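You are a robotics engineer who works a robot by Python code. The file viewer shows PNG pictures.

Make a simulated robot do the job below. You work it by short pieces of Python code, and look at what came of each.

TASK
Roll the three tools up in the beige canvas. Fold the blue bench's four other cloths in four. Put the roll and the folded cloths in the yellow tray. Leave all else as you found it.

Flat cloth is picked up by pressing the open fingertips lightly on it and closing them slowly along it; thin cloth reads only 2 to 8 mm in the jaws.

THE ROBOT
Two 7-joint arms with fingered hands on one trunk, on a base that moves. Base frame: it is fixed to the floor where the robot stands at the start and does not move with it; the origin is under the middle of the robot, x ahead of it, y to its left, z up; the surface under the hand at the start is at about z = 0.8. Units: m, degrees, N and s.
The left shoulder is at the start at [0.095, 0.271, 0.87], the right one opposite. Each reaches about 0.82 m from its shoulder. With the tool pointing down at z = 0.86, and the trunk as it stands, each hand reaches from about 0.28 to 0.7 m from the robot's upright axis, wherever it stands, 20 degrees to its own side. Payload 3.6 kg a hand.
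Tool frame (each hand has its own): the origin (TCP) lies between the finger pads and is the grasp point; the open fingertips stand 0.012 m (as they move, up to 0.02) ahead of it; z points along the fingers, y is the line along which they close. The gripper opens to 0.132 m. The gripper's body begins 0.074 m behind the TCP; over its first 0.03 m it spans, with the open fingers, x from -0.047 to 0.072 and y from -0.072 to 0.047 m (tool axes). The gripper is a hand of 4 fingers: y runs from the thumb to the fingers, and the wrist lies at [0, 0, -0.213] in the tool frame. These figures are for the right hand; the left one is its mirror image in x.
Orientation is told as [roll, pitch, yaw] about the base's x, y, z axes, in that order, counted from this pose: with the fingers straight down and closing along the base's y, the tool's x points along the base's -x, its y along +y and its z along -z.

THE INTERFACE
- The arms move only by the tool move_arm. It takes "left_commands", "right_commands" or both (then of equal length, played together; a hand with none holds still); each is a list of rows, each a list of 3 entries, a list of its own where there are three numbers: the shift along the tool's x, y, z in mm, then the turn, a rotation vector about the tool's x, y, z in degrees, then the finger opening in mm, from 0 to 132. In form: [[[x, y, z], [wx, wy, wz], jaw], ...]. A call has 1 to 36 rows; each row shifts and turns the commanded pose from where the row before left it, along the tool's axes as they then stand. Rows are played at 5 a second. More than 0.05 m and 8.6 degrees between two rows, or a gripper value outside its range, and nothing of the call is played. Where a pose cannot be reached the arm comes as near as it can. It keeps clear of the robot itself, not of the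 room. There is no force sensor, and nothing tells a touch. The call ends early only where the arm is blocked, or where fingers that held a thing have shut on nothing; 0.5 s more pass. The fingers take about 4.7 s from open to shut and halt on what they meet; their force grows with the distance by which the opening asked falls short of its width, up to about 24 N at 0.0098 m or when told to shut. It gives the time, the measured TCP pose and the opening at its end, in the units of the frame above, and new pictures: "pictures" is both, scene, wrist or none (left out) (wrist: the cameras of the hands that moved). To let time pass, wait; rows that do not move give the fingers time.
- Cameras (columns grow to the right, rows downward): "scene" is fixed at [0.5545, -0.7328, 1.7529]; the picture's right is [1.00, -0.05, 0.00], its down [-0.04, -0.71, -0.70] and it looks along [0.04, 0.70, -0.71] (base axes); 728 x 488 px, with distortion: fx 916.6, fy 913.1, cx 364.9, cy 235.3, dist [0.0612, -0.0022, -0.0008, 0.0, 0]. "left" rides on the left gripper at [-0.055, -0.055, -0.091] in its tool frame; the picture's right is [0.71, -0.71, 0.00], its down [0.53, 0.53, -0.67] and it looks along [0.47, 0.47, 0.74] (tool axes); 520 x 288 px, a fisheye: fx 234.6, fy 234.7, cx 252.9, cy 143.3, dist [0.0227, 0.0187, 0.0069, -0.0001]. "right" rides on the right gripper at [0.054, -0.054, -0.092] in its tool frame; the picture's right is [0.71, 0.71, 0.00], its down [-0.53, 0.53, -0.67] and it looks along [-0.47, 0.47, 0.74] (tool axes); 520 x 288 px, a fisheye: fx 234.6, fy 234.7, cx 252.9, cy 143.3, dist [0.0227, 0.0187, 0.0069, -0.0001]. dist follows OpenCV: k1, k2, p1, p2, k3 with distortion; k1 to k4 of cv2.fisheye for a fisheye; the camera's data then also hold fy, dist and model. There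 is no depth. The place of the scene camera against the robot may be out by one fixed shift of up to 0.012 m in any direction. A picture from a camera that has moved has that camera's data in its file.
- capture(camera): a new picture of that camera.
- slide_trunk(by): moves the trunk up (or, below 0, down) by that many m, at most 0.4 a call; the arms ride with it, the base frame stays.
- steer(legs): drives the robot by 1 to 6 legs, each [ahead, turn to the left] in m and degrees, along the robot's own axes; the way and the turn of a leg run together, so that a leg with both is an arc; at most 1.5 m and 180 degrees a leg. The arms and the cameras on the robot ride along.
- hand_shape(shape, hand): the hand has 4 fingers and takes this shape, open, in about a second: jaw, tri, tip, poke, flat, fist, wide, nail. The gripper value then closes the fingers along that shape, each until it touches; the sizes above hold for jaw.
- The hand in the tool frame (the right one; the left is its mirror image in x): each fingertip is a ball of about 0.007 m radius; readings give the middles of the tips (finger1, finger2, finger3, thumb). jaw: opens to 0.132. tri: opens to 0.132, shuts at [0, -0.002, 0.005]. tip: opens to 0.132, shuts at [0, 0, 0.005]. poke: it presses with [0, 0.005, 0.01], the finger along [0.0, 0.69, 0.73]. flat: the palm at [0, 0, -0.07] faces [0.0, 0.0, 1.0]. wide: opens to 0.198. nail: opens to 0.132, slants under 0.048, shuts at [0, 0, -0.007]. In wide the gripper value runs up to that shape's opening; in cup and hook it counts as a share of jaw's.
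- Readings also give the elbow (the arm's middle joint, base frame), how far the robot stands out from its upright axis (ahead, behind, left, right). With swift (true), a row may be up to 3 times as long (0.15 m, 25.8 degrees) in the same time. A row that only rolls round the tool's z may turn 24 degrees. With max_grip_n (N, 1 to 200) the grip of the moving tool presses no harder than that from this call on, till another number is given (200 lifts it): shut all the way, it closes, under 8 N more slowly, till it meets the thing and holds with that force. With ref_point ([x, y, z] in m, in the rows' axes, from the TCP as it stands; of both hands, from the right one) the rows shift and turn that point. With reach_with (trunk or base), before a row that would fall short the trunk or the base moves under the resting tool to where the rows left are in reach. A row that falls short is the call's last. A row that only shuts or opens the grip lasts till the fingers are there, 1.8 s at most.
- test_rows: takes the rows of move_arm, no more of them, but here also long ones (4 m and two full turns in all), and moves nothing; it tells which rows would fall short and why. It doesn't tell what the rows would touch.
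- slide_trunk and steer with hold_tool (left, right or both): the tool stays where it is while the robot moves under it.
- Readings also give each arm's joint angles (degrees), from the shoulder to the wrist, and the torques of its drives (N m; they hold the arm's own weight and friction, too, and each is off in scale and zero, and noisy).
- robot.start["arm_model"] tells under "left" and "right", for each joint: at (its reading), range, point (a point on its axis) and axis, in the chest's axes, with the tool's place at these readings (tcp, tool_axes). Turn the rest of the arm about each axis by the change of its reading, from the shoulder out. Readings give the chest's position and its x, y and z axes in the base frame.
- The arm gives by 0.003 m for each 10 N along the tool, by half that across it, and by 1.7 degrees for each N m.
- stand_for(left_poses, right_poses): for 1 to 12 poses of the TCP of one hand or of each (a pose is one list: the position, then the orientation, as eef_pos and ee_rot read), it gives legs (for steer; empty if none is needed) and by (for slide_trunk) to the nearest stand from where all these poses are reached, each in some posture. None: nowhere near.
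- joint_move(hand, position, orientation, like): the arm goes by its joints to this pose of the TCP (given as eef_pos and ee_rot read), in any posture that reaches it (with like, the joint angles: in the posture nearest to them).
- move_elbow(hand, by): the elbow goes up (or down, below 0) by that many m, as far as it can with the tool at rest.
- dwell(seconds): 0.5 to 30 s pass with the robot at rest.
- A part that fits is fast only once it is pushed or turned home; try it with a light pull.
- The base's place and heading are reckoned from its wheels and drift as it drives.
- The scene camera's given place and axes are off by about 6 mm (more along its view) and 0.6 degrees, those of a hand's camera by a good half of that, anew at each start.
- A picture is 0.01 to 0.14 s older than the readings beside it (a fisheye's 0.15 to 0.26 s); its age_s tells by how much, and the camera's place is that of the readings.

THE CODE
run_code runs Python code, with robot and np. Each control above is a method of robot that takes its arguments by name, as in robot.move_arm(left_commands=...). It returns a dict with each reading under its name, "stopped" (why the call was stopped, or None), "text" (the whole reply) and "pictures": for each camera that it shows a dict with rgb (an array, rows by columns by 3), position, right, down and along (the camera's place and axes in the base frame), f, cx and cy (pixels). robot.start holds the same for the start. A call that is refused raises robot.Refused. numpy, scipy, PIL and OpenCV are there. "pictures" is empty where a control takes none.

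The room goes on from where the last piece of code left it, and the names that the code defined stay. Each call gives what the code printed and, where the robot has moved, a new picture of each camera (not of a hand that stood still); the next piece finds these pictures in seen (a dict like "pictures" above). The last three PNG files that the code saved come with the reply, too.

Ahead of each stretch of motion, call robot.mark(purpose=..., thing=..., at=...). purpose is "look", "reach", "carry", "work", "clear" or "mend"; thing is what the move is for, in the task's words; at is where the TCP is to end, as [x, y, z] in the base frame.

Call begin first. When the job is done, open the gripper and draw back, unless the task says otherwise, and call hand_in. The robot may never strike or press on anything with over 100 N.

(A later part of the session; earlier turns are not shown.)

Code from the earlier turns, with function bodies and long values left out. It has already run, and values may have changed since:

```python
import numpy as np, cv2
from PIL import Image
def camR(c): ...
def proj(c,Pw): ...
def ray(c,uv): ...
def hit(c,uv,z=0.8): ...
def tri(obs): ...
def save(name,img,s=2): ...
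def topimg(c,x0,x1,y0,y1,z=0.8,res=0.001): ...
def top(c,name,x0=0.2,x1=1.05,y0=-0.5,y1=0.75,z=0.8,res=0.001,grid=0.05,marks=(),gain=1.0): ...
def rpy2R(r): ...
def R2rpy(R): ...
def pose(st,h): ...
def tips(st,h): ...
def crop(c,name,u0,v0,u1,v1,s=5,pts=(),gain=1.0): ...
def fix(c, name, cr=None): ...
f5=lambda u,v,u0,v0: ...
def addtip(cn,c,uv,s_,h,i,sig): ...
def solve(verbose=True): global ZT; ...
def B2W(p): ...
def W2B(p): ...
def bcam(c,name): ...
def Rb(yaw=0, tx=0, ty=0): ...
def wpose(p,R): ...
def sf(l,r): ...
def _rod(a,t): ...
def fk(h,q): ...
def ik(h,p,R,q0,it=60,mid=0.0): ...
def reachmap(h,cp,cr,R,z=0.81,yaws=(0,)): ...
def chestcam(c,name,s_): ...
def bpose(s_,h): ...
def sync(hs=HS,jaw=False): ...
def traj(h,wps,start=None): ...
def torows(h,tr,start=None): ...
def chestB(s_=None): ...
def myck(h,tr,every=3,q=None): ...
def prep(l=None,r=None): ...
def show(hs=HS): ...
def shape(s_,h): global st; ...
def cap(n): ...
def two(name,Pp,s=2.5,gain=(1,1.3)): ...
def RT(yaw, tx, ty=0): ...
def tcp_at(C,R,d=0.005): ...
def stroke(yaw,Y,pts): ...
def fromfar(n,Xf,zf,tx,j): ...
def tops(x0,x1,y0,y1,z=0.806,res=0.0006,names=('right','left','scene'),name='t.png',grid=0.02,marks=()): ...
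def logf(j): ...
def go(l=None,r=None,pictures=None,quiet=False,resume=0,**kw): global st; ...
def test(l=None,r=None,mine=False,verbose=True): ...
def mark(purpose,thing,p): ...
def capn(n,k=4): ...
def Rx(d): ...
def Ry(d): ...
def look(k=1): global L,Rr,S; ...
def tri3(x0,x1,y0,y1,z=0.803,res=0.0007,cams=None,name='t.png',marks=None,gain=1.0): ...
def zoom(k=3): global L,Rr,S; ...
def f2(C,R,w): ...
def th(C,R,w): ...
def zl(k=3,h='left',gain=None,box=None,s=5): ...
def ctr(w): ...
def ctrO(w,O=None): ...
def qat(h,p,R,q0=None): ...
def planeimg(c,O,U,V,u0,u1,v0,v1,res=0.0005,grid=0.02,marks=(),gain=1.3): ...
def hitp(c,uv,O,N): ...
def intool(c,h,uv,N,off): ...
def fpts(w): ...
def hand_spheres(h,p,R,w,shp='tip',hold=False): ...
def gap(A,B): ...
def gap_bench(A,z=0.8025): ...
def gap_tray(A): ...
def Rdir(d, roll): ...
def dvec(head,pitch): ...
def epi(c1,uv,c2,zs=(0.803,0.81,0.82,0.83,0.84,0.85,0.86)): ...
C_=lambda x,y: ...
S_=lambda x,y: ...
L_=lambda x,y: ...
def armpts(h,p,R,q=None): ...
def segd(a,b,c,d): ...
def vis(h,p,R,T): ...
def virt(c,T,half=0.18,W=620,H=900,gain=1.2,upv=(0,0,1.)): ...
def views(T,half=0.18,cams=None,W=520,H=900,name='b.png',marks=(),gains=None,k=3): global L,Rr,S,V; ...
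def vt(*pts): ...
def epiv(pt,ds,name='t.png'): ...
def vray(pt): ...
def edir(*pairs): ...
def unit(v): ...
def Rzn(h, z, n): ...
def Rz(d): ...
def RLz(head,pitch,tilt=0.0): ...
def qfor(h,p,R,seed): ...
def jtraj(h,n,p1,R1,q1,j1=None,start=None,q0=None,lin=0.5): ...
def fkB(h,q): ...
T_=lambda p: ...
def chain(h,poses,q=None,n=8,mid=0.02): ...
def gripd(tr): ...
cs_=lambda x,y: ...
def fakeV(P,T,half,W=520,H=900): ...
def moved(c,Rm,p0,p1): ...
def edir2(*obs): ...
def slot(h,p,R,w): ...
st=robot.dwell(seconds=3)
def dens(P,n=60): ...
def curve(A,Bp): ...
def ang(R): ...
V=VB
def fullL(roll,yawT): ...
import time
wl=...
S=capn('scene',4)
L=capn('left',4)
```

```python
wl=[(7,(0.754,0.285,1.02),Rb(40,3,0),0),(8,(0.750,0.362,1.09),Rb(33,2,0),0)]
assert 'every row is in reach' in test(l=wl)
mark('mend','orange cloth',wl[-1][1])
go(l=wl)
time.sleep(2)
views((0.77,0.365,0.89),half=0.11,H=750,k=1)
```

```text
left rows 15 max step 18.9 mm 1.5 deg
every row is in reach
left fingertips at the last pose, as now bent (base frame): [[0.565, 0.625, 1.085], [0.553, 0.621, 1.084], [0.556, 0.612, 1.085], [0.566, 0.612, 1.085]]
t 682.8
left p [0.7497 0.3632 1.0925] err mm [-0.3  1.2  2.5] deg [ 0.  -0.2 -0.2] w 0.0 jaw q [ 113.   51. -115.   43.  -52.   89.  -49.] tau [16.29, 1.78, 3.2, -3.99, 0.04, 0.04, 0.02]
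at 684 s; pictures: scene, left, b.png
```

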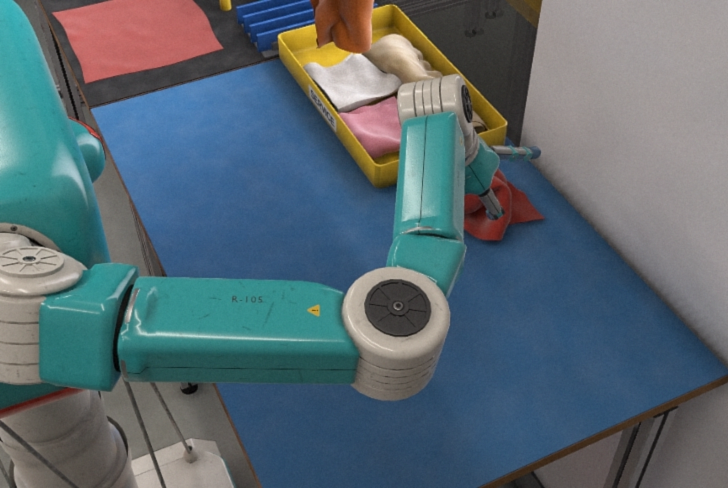

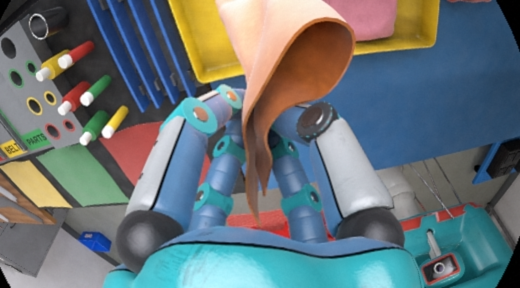

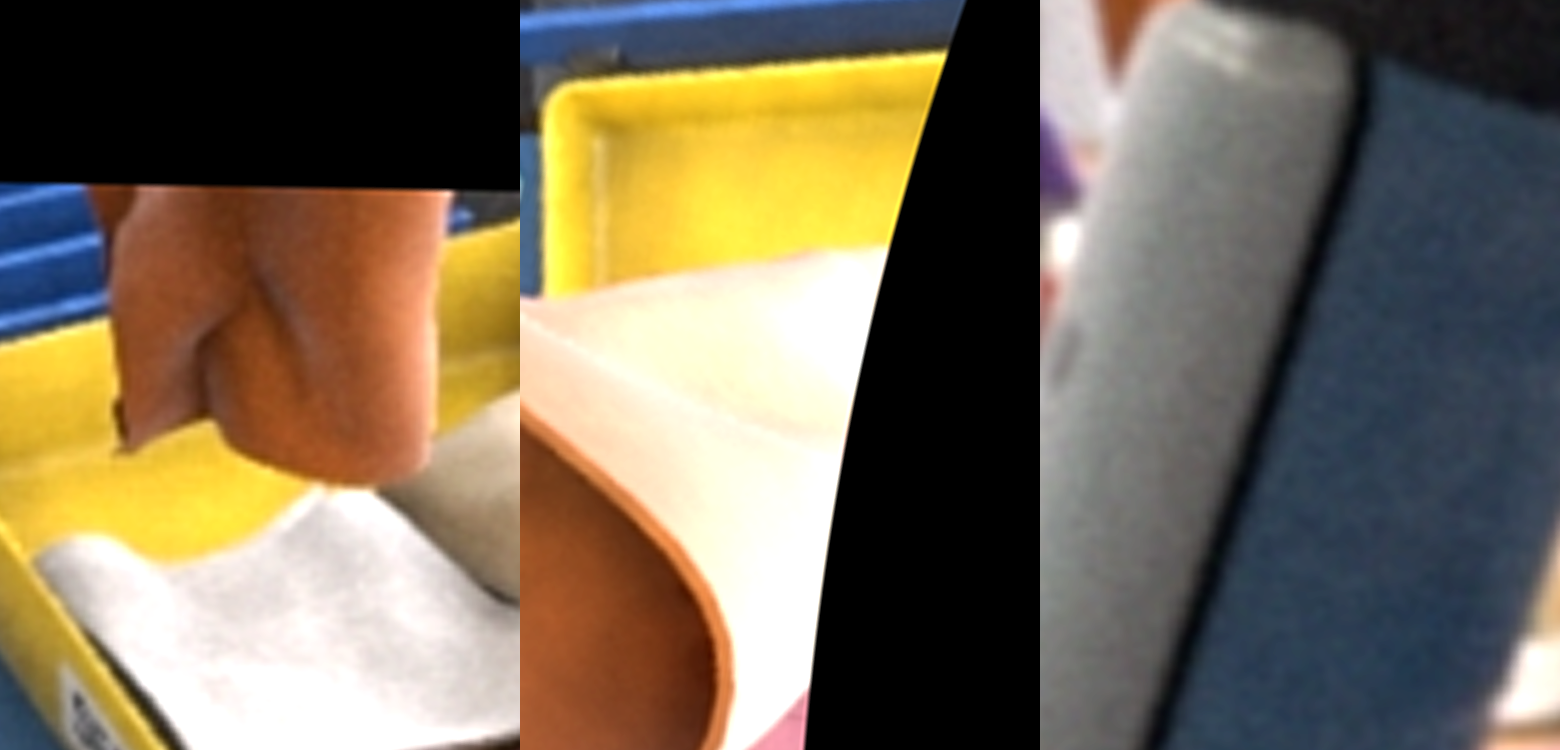

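```python
for p_,z in [((122,452),0.866),((115,405),0.866),((210,418),0.864),((350,487),0.858),((430,465),0.858)]:
    print(p_,np.round(hit(V[0],p_,z),3))
print('L',[np.round(hit(V[1],(x-520,y),z),3) for (x,y),z in [((560,295),0.88),((700,270),0.88),((870,247),0.875),((870,247),0.93)]])
wl=[(4,(0.752,0.362,1.056),Rb(36,2,-2),0),(5,(0.754,0.30,1.038),Rb(40,3,-6),0),(5,(0.756,0.248,1.006),Rb(43,3,-10),0),(4,(0.758,0.213,0.968),Rb(45,4,-12),0),(3,(0.758,0.203,0.942),Rb(45,4,-12),0)]
t_=test(l=wl)
for p,R,j in traj('left',wl): print(np.round(p,3),'R %.3f'%np.hypot(p[1]-0.372,p[2]-0.825),end=' | ')
```

```text
(122, 452) [0.731 0.377 0.866]
(115, 405) [0.738 0.401 0.866]
(210, 418) [0.763 0.386 0.864]
(350, 487) [0.79  0.344 0.858]
(430, 465) [0.817 0.346 0.858]
L [array([0.698, 0.391, 0.88 ]), array([0.743, 0.398, 0.88 ]), array([0.795, 0.405, 0.875]), array([0.8  , 0.395, 0.93 ])]
left rows 21 max step 16.6 mm 1.2 deg
every row is in reach
left fingertips at the last pose, as now bent (base frame): [[0.631, 0.48, 0.936], [0.621, 0.473, 0.935], [0.625, 0.466, 0.938], [0.635, 0.468, 0.939]]
[0.75  0.362 1.083] R 0.258 | [0.751 0.362 1.073] R 0.249 | [0.751 0.362 1.063] R 0.239 | [0.752 0.362 1.056] R 0.231 | [0.752 0.357 1.052] R 0.227 | [0.753 0.346 1.048] R 0.225 | [0.753 0.33  1.045] R 0.224 | [0.754 0.314 1.042] R 0.225 | [0.754 0.3   1.038] R 0.225 | [0.754 0.289 1.033] R 0.224 | [0.755 0.278 1.027] R 0.223 | [0.755 0.268 1.021] R 0.222 | [0.756 0.258 1.014] R 0.220 | [0.756 0.248 1.006] R 0.219 | [0.757 0.238 0.997] R 0.218 | [0.757 0.228 0.988] R 0.217 | [0.758 0.219 0.978] R 0.216 | [0.758 0.213 0.968] R 0.214 | [0.758 0.209 0.958] R 0.211 | [0.758 0.205 0.948] R 0.207 | [0.758 0.203 0.942] R 0.206 |
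at 684 s; pictures: scene
```

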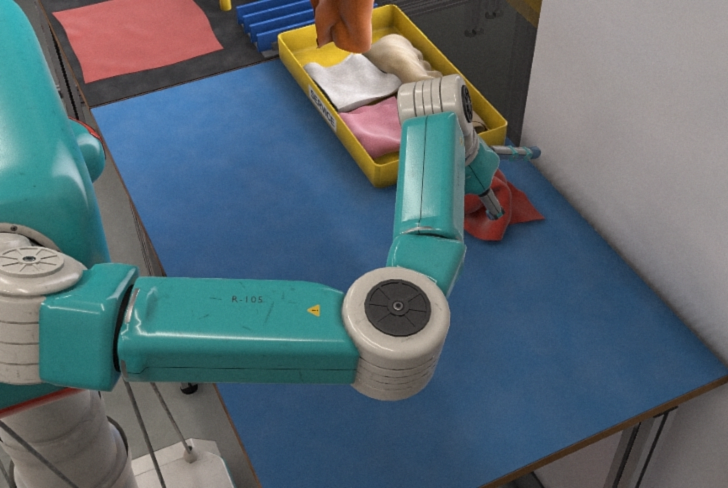

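```python
wl=[(4,(0.753,0.374,1.057),Rb(36,2,-2),0),(5,(0.754,0.303,1.041),Rb(40,3,-6),0),(5,(0.756,0.246,1.008),Rb(43,3,-10),0)]
assert 'every row is in reach' in test(l=wl)
mark('work','orange cloth',wl[-1][1])
go(l=wl)
views((0.77,0.32,0.88),half=0.11,H=750,W=780,k=2,cams=(capn('scene',2),capn('left',2)),gains=(1.2,0.9))
```

```text
left rows 14 max step 18.8 mm 1.2 deg
every row is in reach
left fingertips at the last pose, as now bent (base frame): [[0.613, 0.519, 1.002], [0.603, 0.513, 1.001], [0.606, 0.505, 1.004], [0.616, 0.507, 1.004]]
t 687.2
left p [0.7559 0.2456 1.0098] err mm [-0.1 -0.4  1.8] deg [-0.  -0.  -0.2] w 0.0 jaw q [ 108.   46. -113.   56.  -45.   73.  -28.] tau [16.94, 3.74, 3.93, -3.85, 0.16, -0.18, 0.12]
at 687 s; pictures: scene, left, b.png
```

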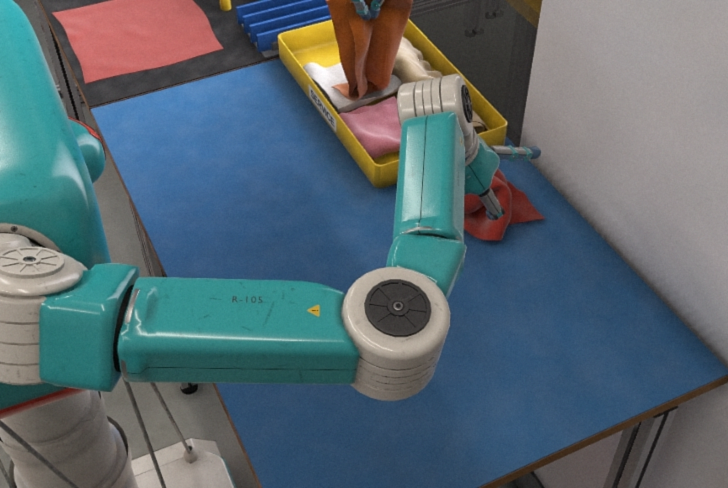

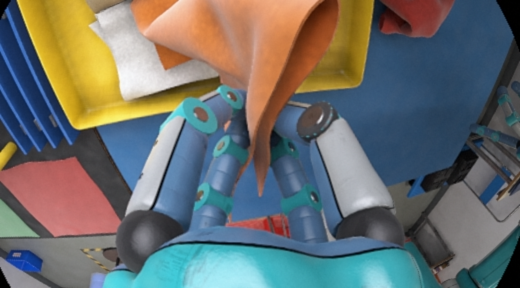

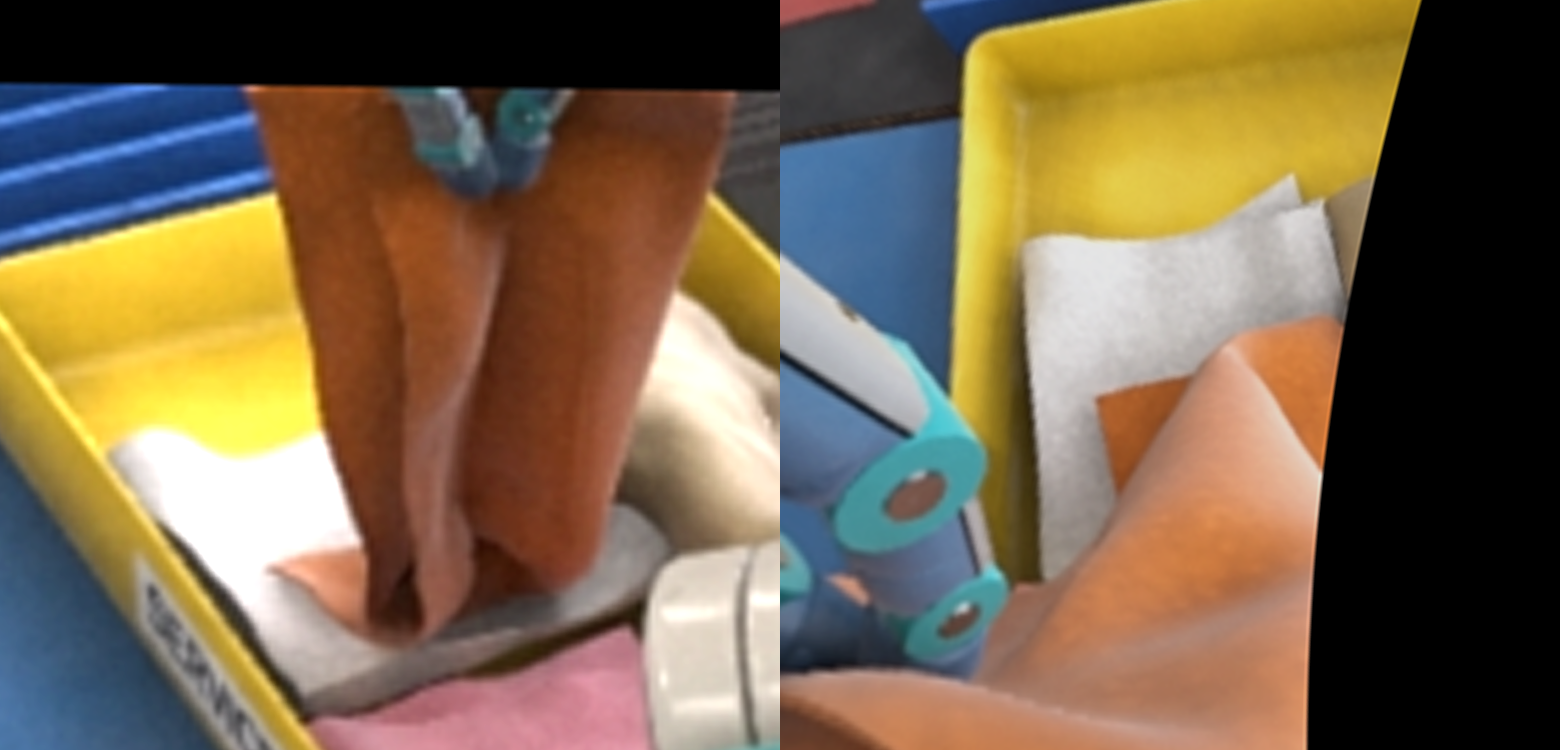

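```python
print('corner',vt((272,568),(1098,398)))
print([np.round(hit(V[1],(x-780,y),z),3) for (x,y),z in [((1098,398),0.828),((1230,345),0.835),((1230,345),0.86),((1330,318),0.83),((1025,245),0.835),((1200,232),0.82),((1295,175),0.82)]])
print([np.round(hit(V[0],p_,z),3) for p_,z in [((400,645),0.828),((560,592),0.828),((300,700),0.82),((640,610),0.82)]])
print(np.round(bpose(st,'left')[0],3))
```

```text
corner (array([0.7306, 0.3257, 0.82  ]), array([0.0035, 0.0035]))
[array([0.73 , 0.326, 0.828]), array([0.781, 0.341, 0.835]), array([0.785, 0.334, 0.86 ]), array([0.815, 0.35 , 0.83 ]), array([0.702, 0.386, 0.835]), array([0.767, 0.391, 0.82 ]), array([0.804, 0.411, 0.82 ])]
[array([0.747, 0.262, 0.828]), array([0.801, 0.266, 0.828]), array([0.714, 0.259, 0.82 ]), array([0.823, 0.258, 0.82 ])]
[0.756 0.246 1.01 ]
at 687 s; pictures: none, as the robot has not moved
```

```python
wl=[(5,(0.762,0.203,0.970),Rb(47,4,-10),0),(4,(0.768,0.178,0.940),Rb(50,4,-10),0)]
assert 'every row is in reach' in test(l=wl)
go(l=wl)
views((0.78,0.28,0.86),half=0.11,H=750,W=780,k=2,cams=(capn('scene',2),capn('left',2)),gains=(1.2,0.9))
```

```text
left rows 9 max step 13.3 mm 0.9 deg
every row is in reach
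left fingertips at the last pose, as now bent (base frame): [[0.649, 0.461, 0.934], [0.638, 0.454, 0.933], [0.644, 0.446, 0.936], [0.653, 0.449, 0.937]]
t 689.6
left p [0.7679 0.1777 0.9414] err mm [-0.1 -0.3  1.4] deg [-0.1 -0.  -0.1] w 0.0 jaw q [ 105.   36. -116.   54.  -44.   64.  -17.] tau [17.37, 3.84, 3.69, -4.1, 0.14, -0.04, 0.15]
at 690 s; pictures: scene, left, b.png
```

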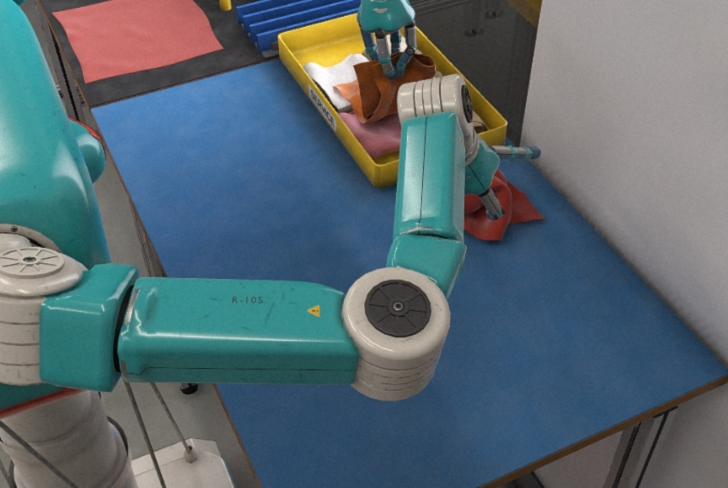

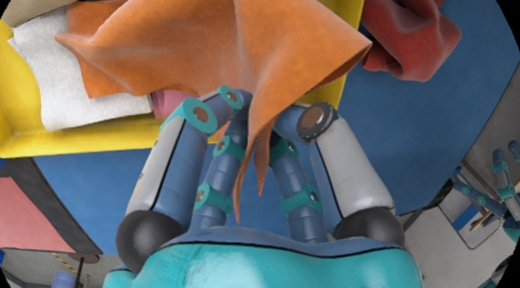

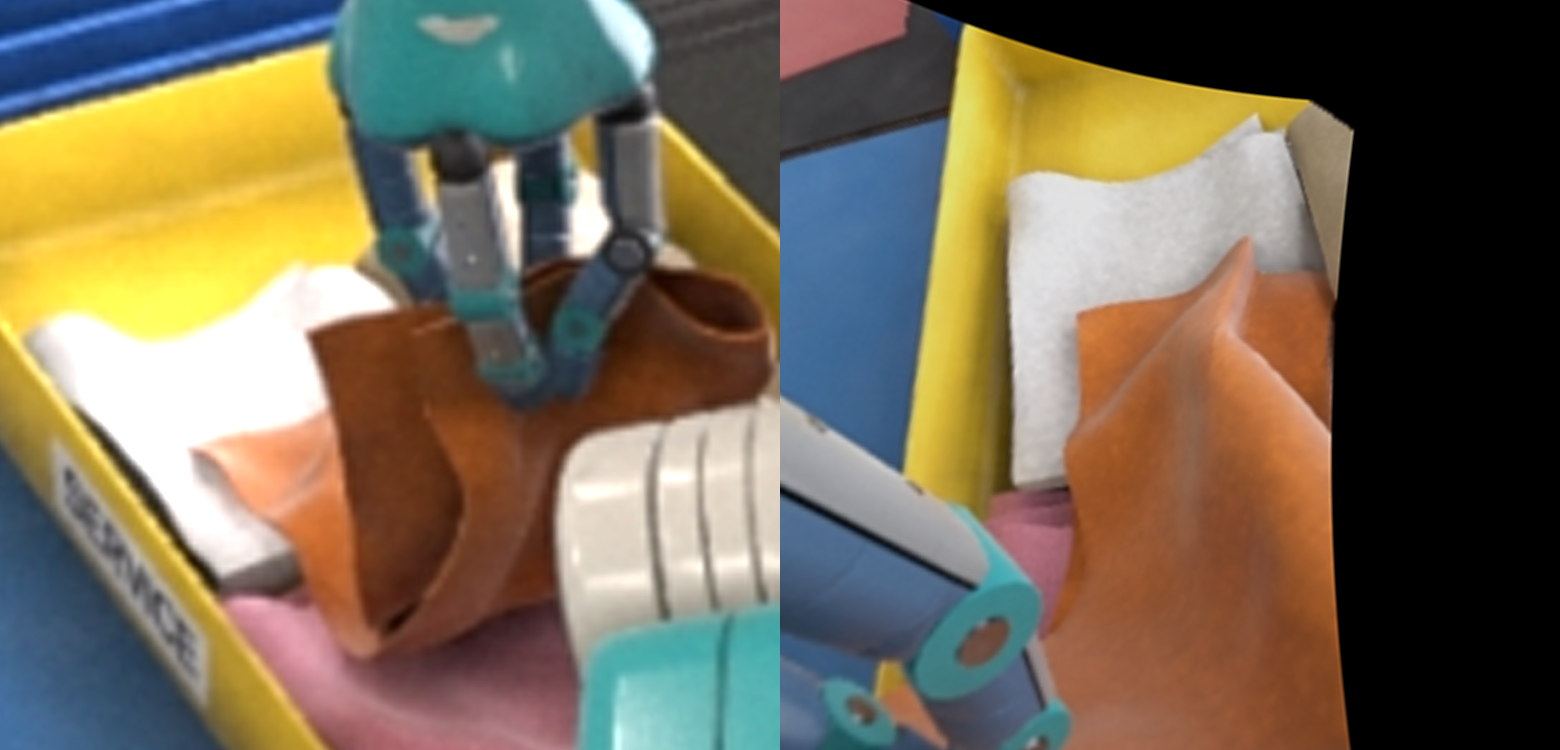

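```python
print('corner',vt((190,447),(1080,312)),'edge ridge',vt((280,515),(1068,440)))
for p_ in [(1245,238),(1228,335),(1325,272),(1330,430),(1190,297)]:
    print(p_,[np.round(hit(V[1],(p_[0]-780,p_[1]),z),3).tolist() for z in (0.83,0.845,0.86,0.875)])
print([np.round(hit(V[0],p_,z),3) for p_,z in [((362,658),0.83),((555,598),0.83)]])
print(V[1]['position'])
```

```text
corner (array([0.7331, 0.3258, 0.8207]), array([0.0025, 0.0025])) edge ridge (array([0.7371, 0.2702, 0.8313]), array([0.0031, 0.0031]))
(1245, 238) [[0.799, 0.343, 0.83], [0.802, 0.333, 0.845], [0.804, 0.323, 0.86], [0.807, 0.313, 0.875]]
(1228, 335) [[0.792, 0.305, 0.83], [0.795, 0.298, 0.845], [0.798, 0.291, 0.86], [0.801, 0.283, 0.875]]
(1325, 272) [[0.826, 0.324, 0.83], [0.826, 0.315, 0.845], [0.827, 0.307, 0.86], [0.828, 0.298, 0.875]]
(1330, 430) [[0.823, 0.268, 0.83], [0.823, 0.264, 0.845], [0.824, 0.259, 0.86], [0.825, 0.254, 0.875]]
(1190, 297) [[0.778, 0.322, 0.83], [0.782, 0.314, 0.845], [0.786, 0.305, 0.86], [0.79, 0.296, 0.875]]
[array([0.732, 0.196, 0.83 ]), array([0.794, 0.198, 0.83 ])]
[0.8338 0.2029 1.0368]
at 690 s; pictures: none, as the robot has not moved
```

```python
wl=[(4,(0.771,0.218,0.928),Rb(49,4,-19),0),(5,(0.776,0.268,0.895),Rb(47,4,-31),0),(5,(0.778,0.299,0.861),Rb(46,4,-40),0)]
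assert 'every row is in reach' in test(l=wl)
print(min(gap_tray(hand_spheres('left',p,R,30,'jaw')) for p,R,j in traj('left',wl)))
mark('work','orange cloth',wl[-1][1])
go(l=wl)
views((0.78,0.27,0.845),half=0.10,H=750,W=780,k=2,cams=(capn('scene',2),capn('left',2)),gains=(1.2,0.95))
```

```text
left rows 14 max step 12.8 mm 2.5 deg
left hand would fall short: row 14 (row 14: the arm is stretched; short by 0.006 m and 1.0 degrees; the last pose is in reach with the trunk moved by -0.05 m; with reach_with the robot looks for a place from which the rows are in reach)
left fingertips at the last pose, as now bent (base frame): [[0.616, 0.572, 0.854], [0.605, 0.566, 0.853], [0.609, 0.56, 0.86], [0.618, 0.563, 0.862]]
Traceback (most recent call last):
  File "code302", line 2, in <module>
    assert 'every row is in reach' in test(l=wl)
           ^^^^^^^^^^^^^^^^^^^^^^^^^^^^^^^^^^^^^
AssertionError
at 690 s; pictures: scene
```

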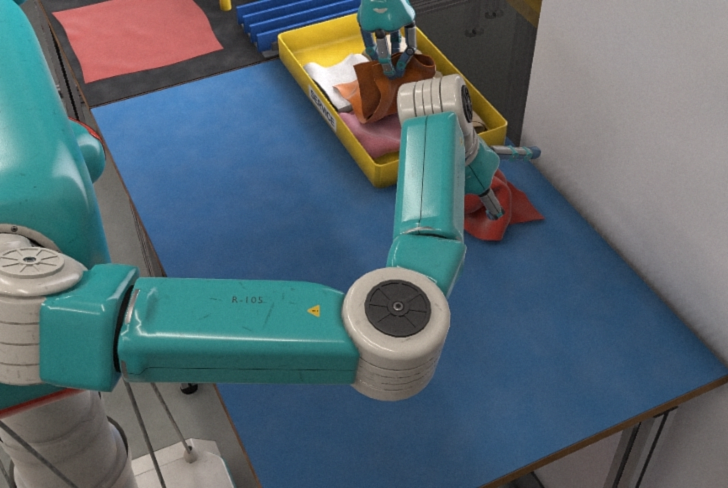

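```python
for y_,tx in ((46,4),(46,10),(50,10),(50,12)):
    R_=Rb(y_,tx,-38); print(y_,tx,np.round(R_@unit([-1,-1,0]),2),np.round(R_[:,2],2))
wl=[(4,(0.771,0.218,0.928),Rb(50,6,-19),0),(5,(0.775,0.268,0.895),Rb(50,9,-30),0),(5,(0.777,0.299,0.862),Rb(50,11,-38),0)]
assert 'every row is in reach' in test(l=wl)
print(min(gap_tray(hand_spheres('left',p,R,30,'jaw')) for p,R,j in traj('left',wl)))
mark('work','orange cloth',wl[-1][1])
go(l=wl)
views((0.78,0.27,0.845),half=0.10,H=750,W=780,k=2,cams=(capn('scene',2),capn('left',2)),gains=(1.2,0.95))
```

```text
46 4 [1.   0.04 0.05] [ 0.06 -0.62 -0.79]
46 10 [0.99 0.07 0.15] [ 0.16 -0.61 -0.77]
50 10 [0.99 0.12 0.11] [ 0.16 -0.61 -0.77]
50 12 [0.98 0.14 0.14] [ 0.19 -0.61 -0.77]
left rows 14 max step 12.8 mm 2.5 deg
every row is in reach
left fingertips at the last pose, as now bent (base frame): [[0.615, 0.573, 0.855], [0.605, 0.565, 0.854], [0.609, 0.56, 0.861], [0.618, 0.563, 0.863]]
0.029542432076264204
t 693.2
left p [0.7768 0.2993 0.8635] err mm [-0.2  0.3  1.5] deg [ 0.4 -0.2 -0.2] w 0.0 jaw q [ 78.  49. -95.  42. -28.  62. -54.] tau [16.64, 5.08, 3.97, -2.75, 0.37, -0.1, 0.05]
at 693 s; pictures: scene, left, b.png
```

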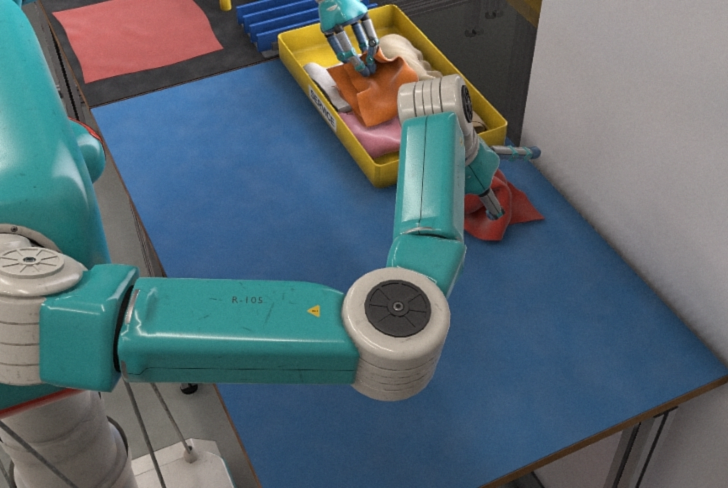

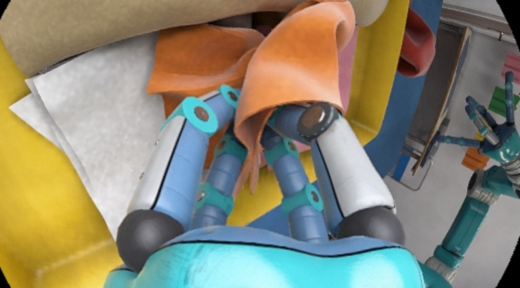

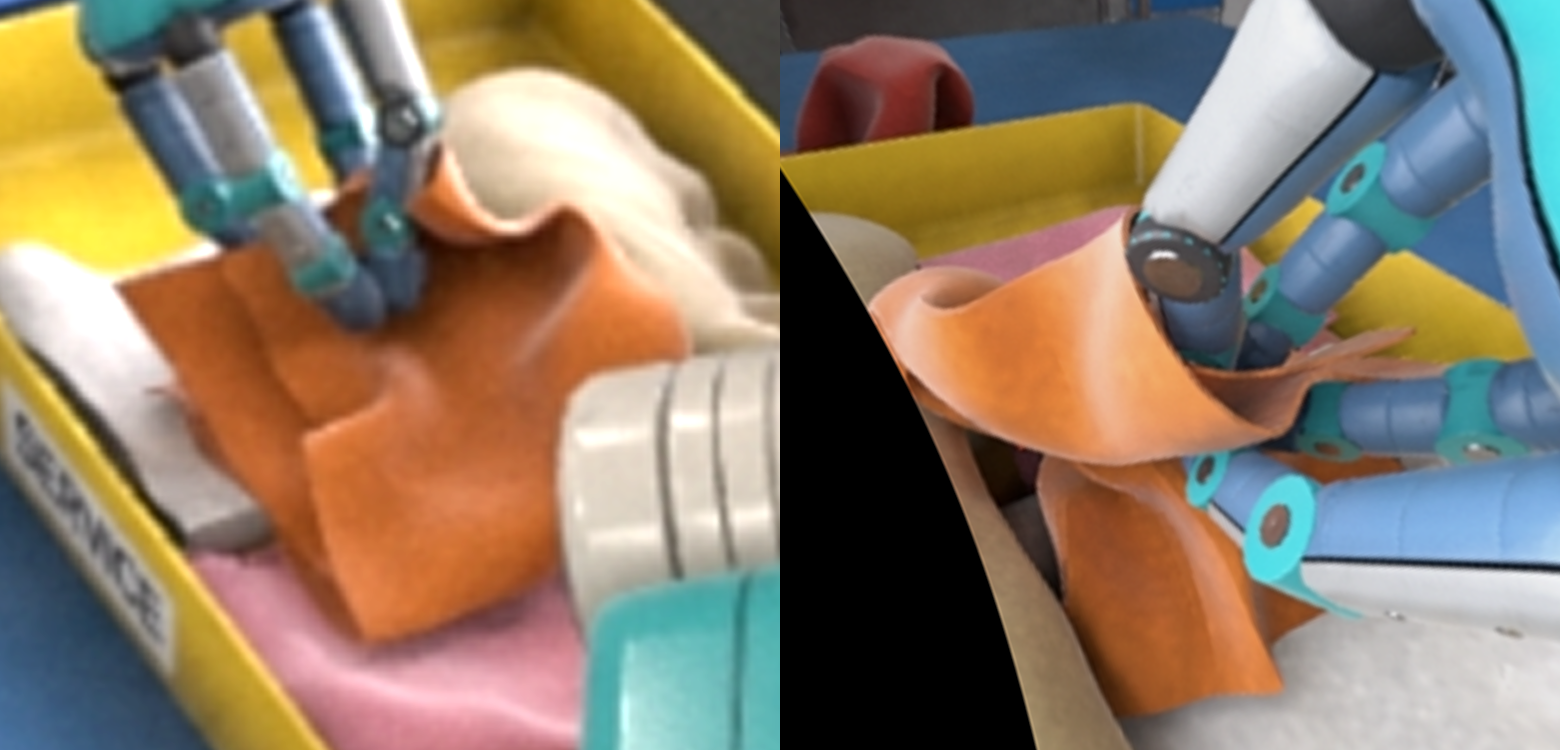

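```python
show(['left']); print(st['t'])
S=capn('scene',4); L=capn('left',4)
views((0.79,0.28,0.85),half=0.085,H=780,W=780,cams=(S,L),gains=(1.15,0.95))
Image.fromarray(cv2.resize(L['rgb'][0:230,110:400],None,fx=4.5,fy=4.5,interpolation=cv2.INTER_CUBIC)).save('a.png')
```

```text
left p [0.7768 0.2993 0.8635] err mm [-0.2  0.3  1.5] deg [ 0.4 -0.2 -0.2] w 0.0 jaw q [ 78.  49. -95.  42. -28.  62. -54.] tau [16.64, 5.08, 3.97, -2.75, 0.37, -0.1, 0.05]
693.2
at 693 s; pictures: b.png, a.png
```

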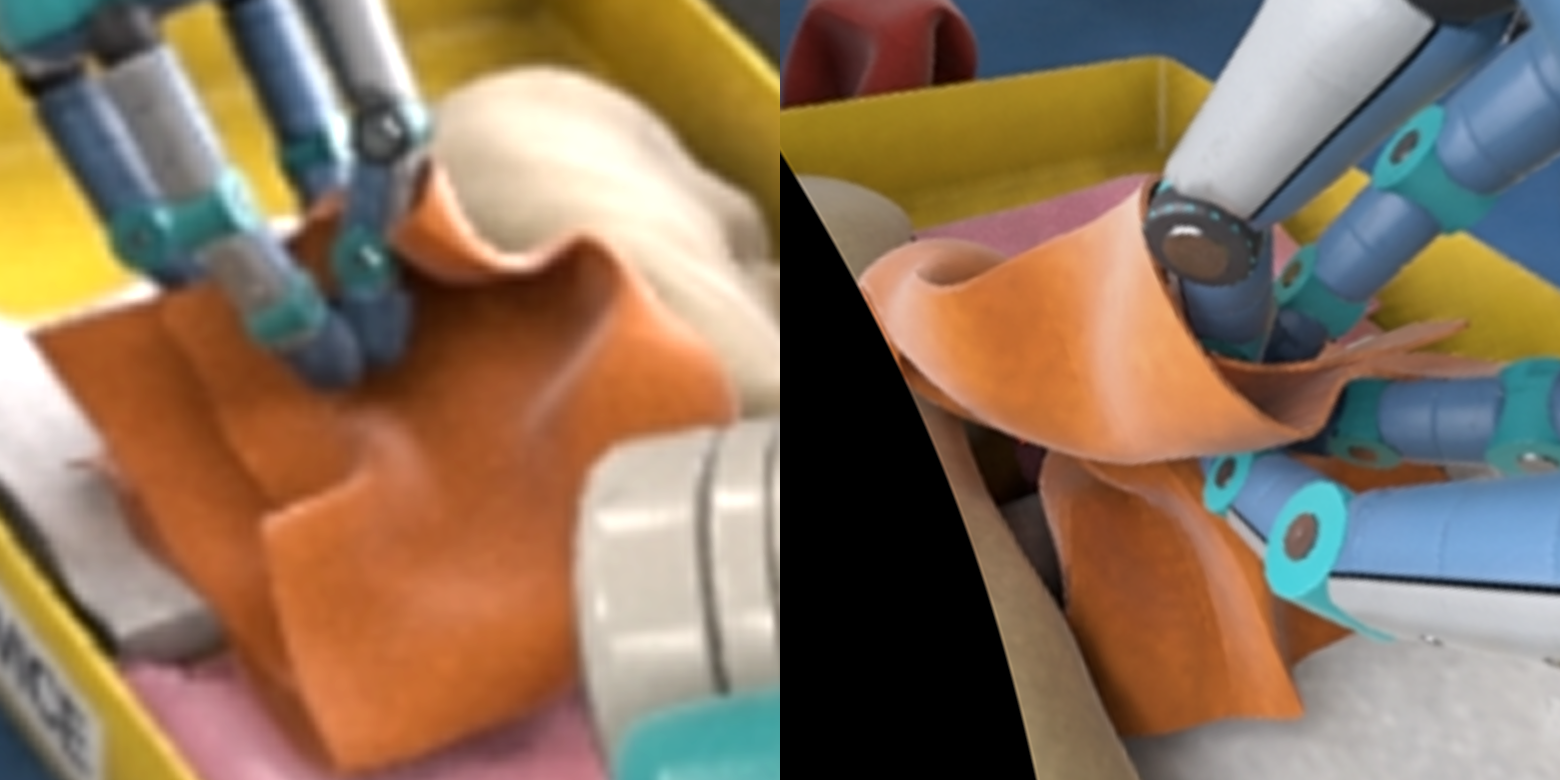

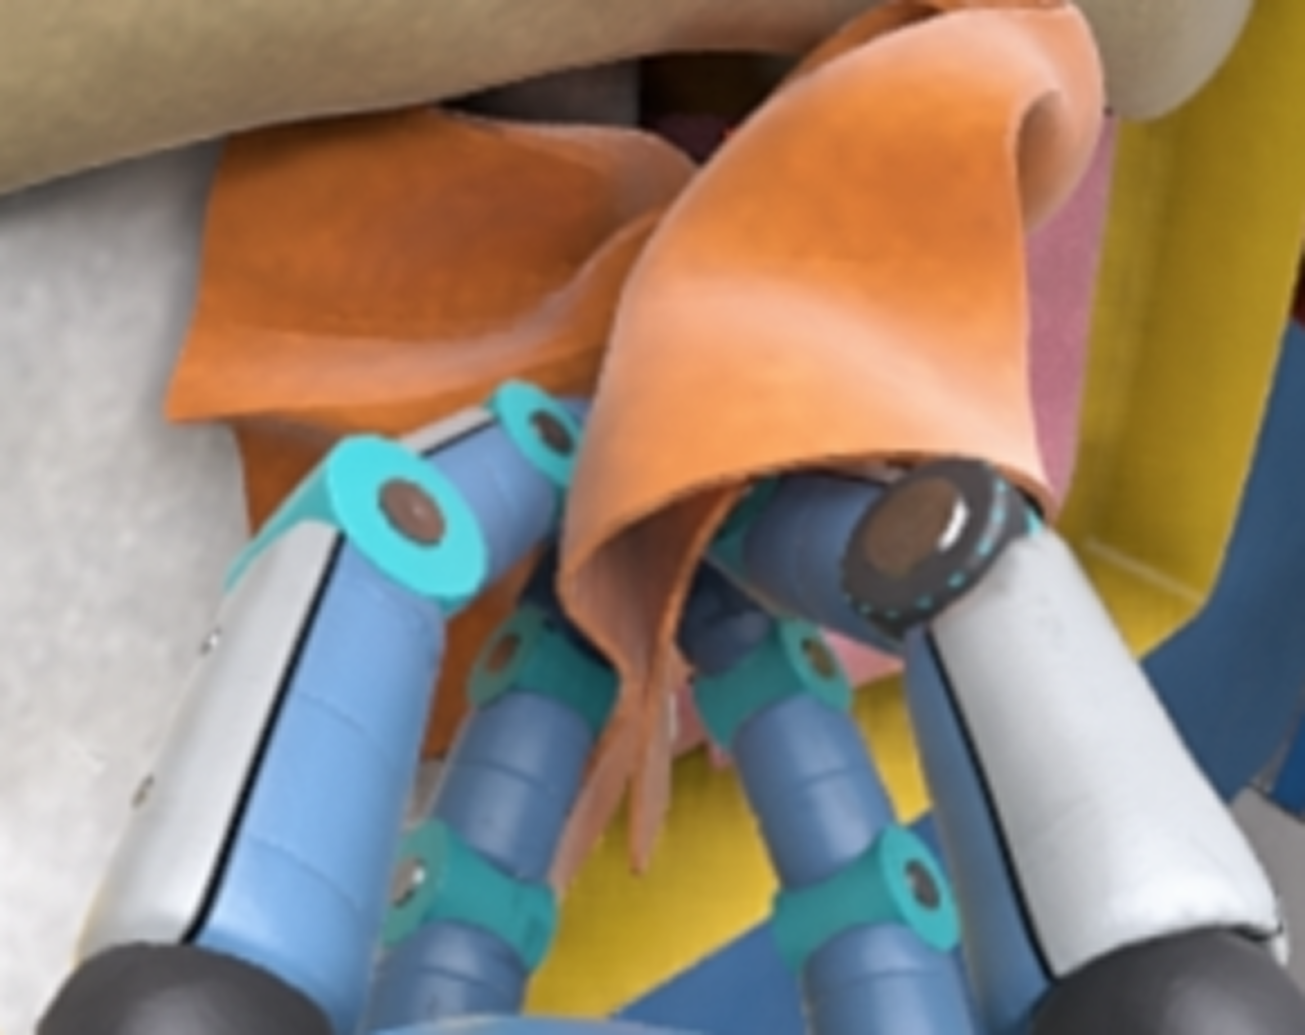

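```python
print('curl top',vt((432,165),(1148,188)))
print('peak 2',vt((597,237),(868,280)))
print('valley',vt((520,265),(950,288)))
print('upper near corner',vt((160,298),(1468,322)))
print('under near corner',[np.round(hit(V[0],(35,335),z),3) for z in (0.85,0.86,0.87)])
print('laid bight corner',[np.round(hit(V[1],(1130-780,735),z),3) for z in (0.825,0.835)],'pleat',[np.round(hit(V[1],(1302-780,715),z),3) for z in (0.845,0.855)])
print('fold near',np.round(hit(V[0],(340,768),0.83),3),'fold far',np.round(hit(V[0],(737,415),0.85),3))
print(np.round(W2B(tips(st,'left')),3))
```

```text
curl top (array([0.8001, 0.2867, 0.9017]), array([0.0028, 0.0028]))
peak 2 (array([0.837 , 0.2688, 0.8849]), array([0.0028, 0.0028]))
valley (array([0.8227, 0.2718, 0.8806]), array([0.0053, 0.0053]))
upper near corner (array([0.7451, 0.3078, 0.872 ]), array([0.0029, 0.0029]))
under near corner [array([0.729, 0.333, 0.85 ]), array([0.723, 0.319, 0.86 ]), array([0.718, 0.306, 0.87 ])]
laid bight corner [array([0.823, 0.332, 0.825]), array([0.824, 0.335, 0.835])] pleat [array([0.801, 0.347, 0.845]), array([0.804, 0.349, 0.855])]
fold near [0.734 0.187 0.83 ] fold far [0.854 0.239 0.85 ]
[[0.785 0.301 0.854]
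 [0.773 0.298 0.853]
 [0.773 0.292 0.861]
 [0.784 0.292 0.863]]
at 693 s; pictures: none, as the robot has not moved
```

```python
wl=[(6,(0.781,0.302,0.862),Rb(62,13,-38),30)]
assert 'every row is in reach' in test(l=wl)
mark('clear','orange cloth',wl[-1][1])
go(l=wl)
S=capn('scene',3); L=capn('left',3)
views((0.79,0.28,0.85),half=0.085,H=780,W=780,cams=(S,L),gains=(1.15,0.95))
```

```text
left rows 6 max step 1.0 mm 2.2 deg
every row is in reach
left fingertips at the last pose, as now bent (base frame): [[0.616, 0.578, 0.854], [0.608, 0.568, 0.855], [0.613, 0.564, 0.861], [0.621, 0.569, 0.862]]
t 694.9
left p [0.7817 0.3019 0.8637] err mm [ 0.7 -0.1  1.7] deg [ 0.2 -0.3 -0.1] w 0.0306 jaw q [ 78.  50. -96.  43. -27.  59. -43.] tau [16.27, 4.88, 3.89, -2.73, 0.33, 0.03, 0.02]
at 695 s; pictures: scene, left, b.png
```

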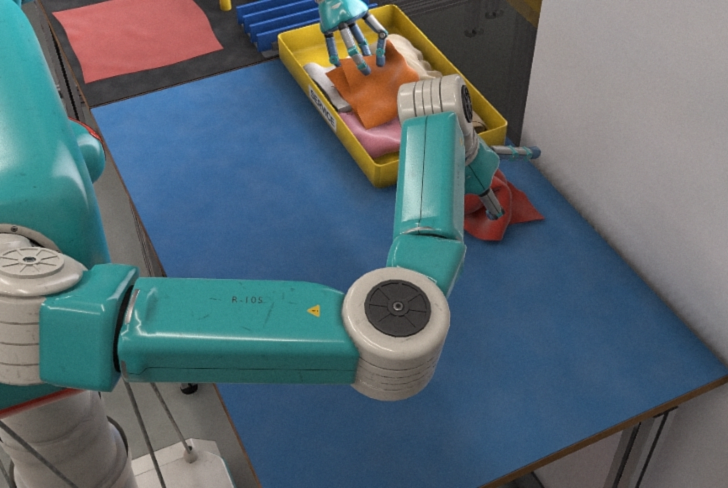

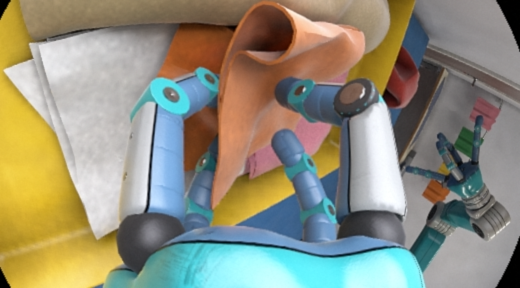

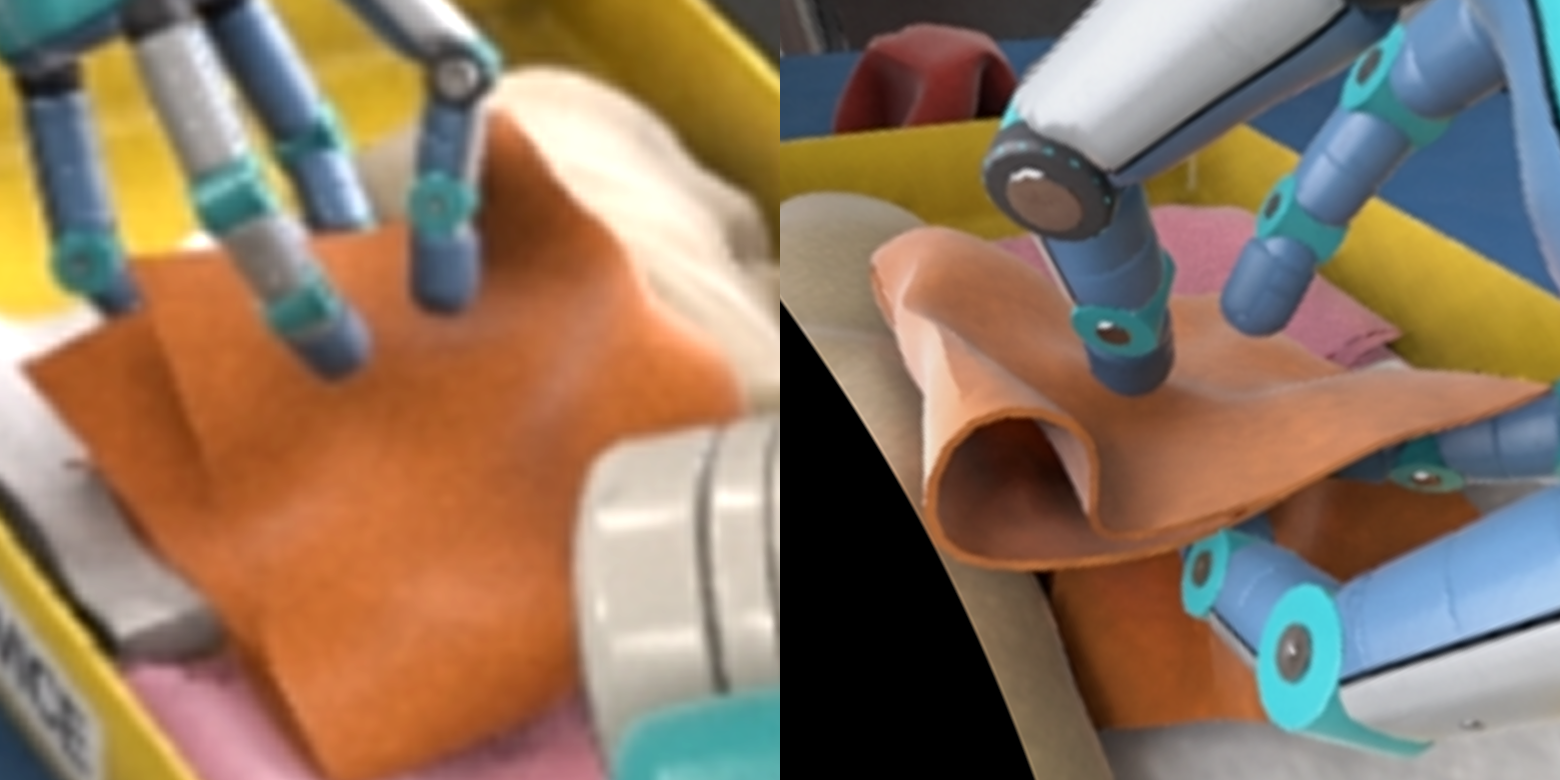

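```python
wl=[(5,(0.777,0.334,0.871),Rb(58,17,-33),36),(6,(0.762,0.345,0.935),Rb(50,13,-16),50)]
assert 'every row is in reach' in test(l=wl)
print(min(gap_tray(hand_spheres('left',p,R,j,'jaw')) for p,R,j in traj('left',wl)))
mark('clear','orange cloth',wl[-1][1])
go(l=wl)
S=capn('scene',3); L=capn('left',3)
views((0.79,0.28,0.85),half=0.095,H=780,W=780,cams=(S,L),gains=(1.15,0.95))
```

```text
left rows 11 max step 14.3 mm 3.7 deg
every row is in reach
left fingertips at the last pose, as now bent (base frame): [[0.585, 0.624, 0.931], [0.56, 0.61, 0.925], [0.572, 0.583, 0.934], [0.598, 0.598, 0.94]]
0.025042031062437395
t 697.9
left p [0.7622 0.3453 0.9372] err mm [0.2 0.3 2.2] deg [0.1 0.  0.1] w 0.0502 jaw q [  98.   60. -113.   64.  -46.   55.  -33.] tau [16.09, 3.39, 4.27, -3.14, 0.04, -0.27, 0.1]
at 698 s; pictures: scene, left, b.png
```

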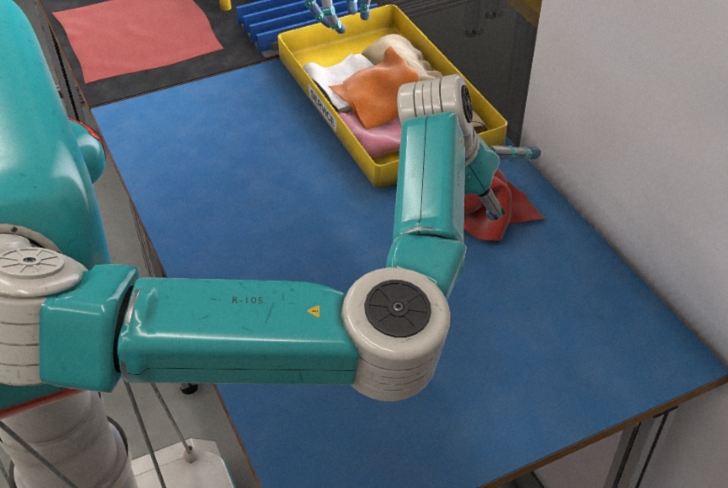

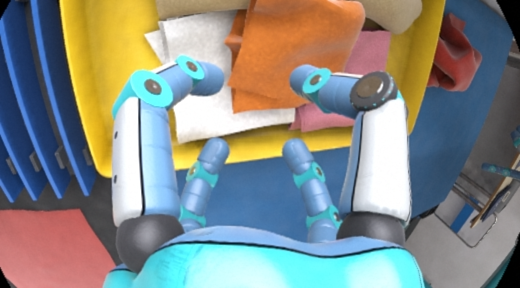

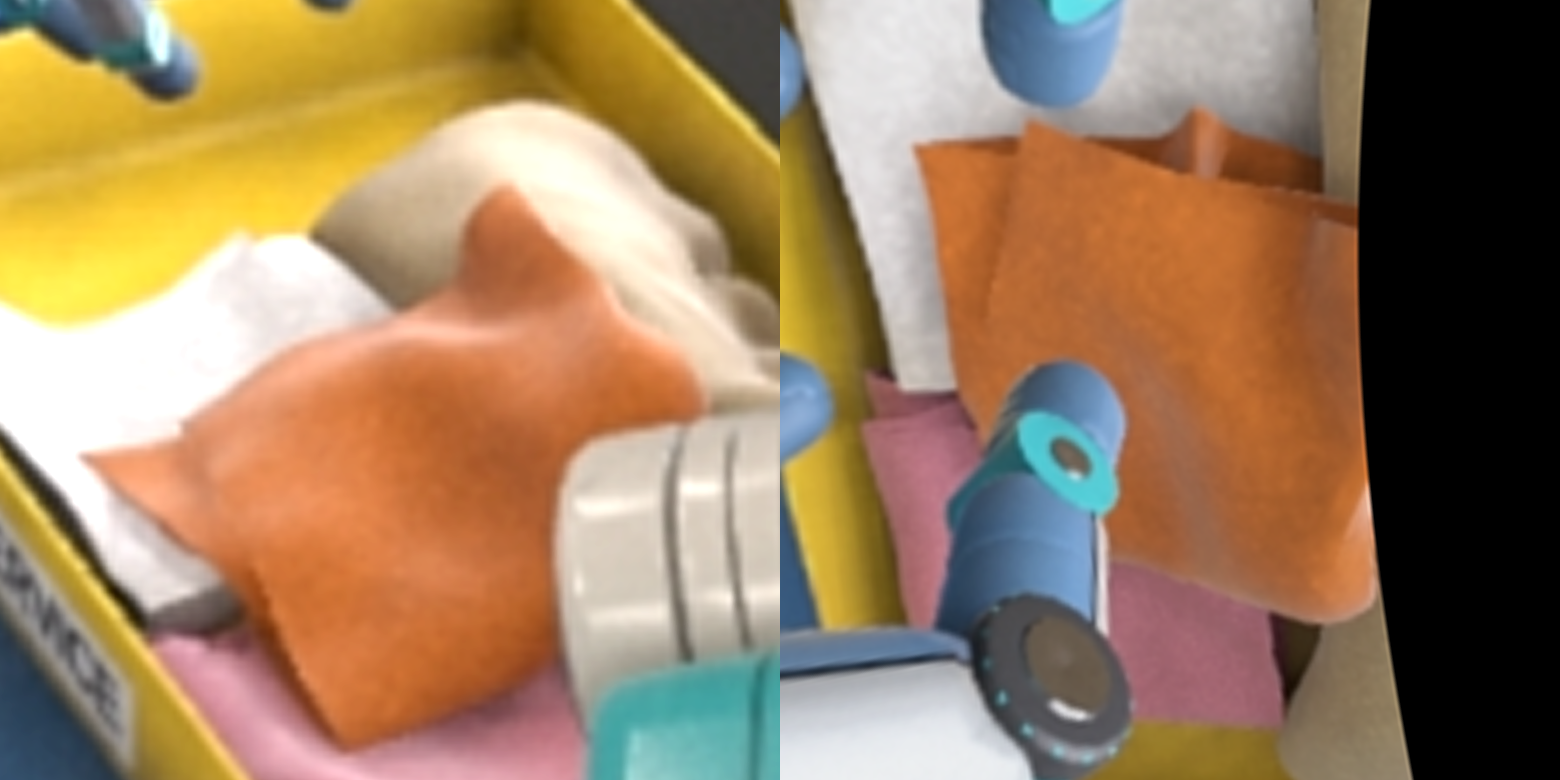

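```python
print('near corner',vt((82,457),(916,146)),'top corner',vt((183,425),(1030,120)))
print('end edge'); _=curve([(240,380),(300,342),(390,322),(445,290)],[(1030,120),(1170,170),(1360,207)])
print('fold far',vt((700,395),(1350,610)))
print('tube top',[np.round(hit(V[0],(503,185),z),3).tolist() for z in (0.87,0.88,0.89,0.90)])
print('fold near',np.round(hit(V[0],(345,750),0.83),3))
tri3(0.66,0.94,0.05,0.47,z=0.85,res=0.0006,cams=(S,L))
```

```text
near corner (array([0.7245, 0.3285, 0.8198]), array([0.0037, 0.0037])) top corner (array([0.7541, 0.3348, 0.8162]), array([0.0041, 0.0041]))
end edge
(240, 380) (array([0.7732, 0.3319, 0.8252]), array([0.0001, 0.0001]))
(300, 342) (array([0.7884, 0.3294, 0.8338]), array([0.0002, 0.0002]))
(390, 322) (array([0.812 , 0.326 , 0.8351]), array([0.0001, 0.0001]))
(445, 290) (array([0.8268, 0.3251, 0.841 ]), array([0.0001, 0.0001]))
fold far (array([0.8416, 0.2261, 0.865 ]), array([0.0046, 0.0046]))
tube top [[0.842, 0.322, 0.87], [0.835, 0.309, 0.88], [0.828, 0.295, 0.89], [0.821, 0.282, 0.9]]
fold near [0.731 0.18  0.83 ]
at 698 s; pictures: t.png
```

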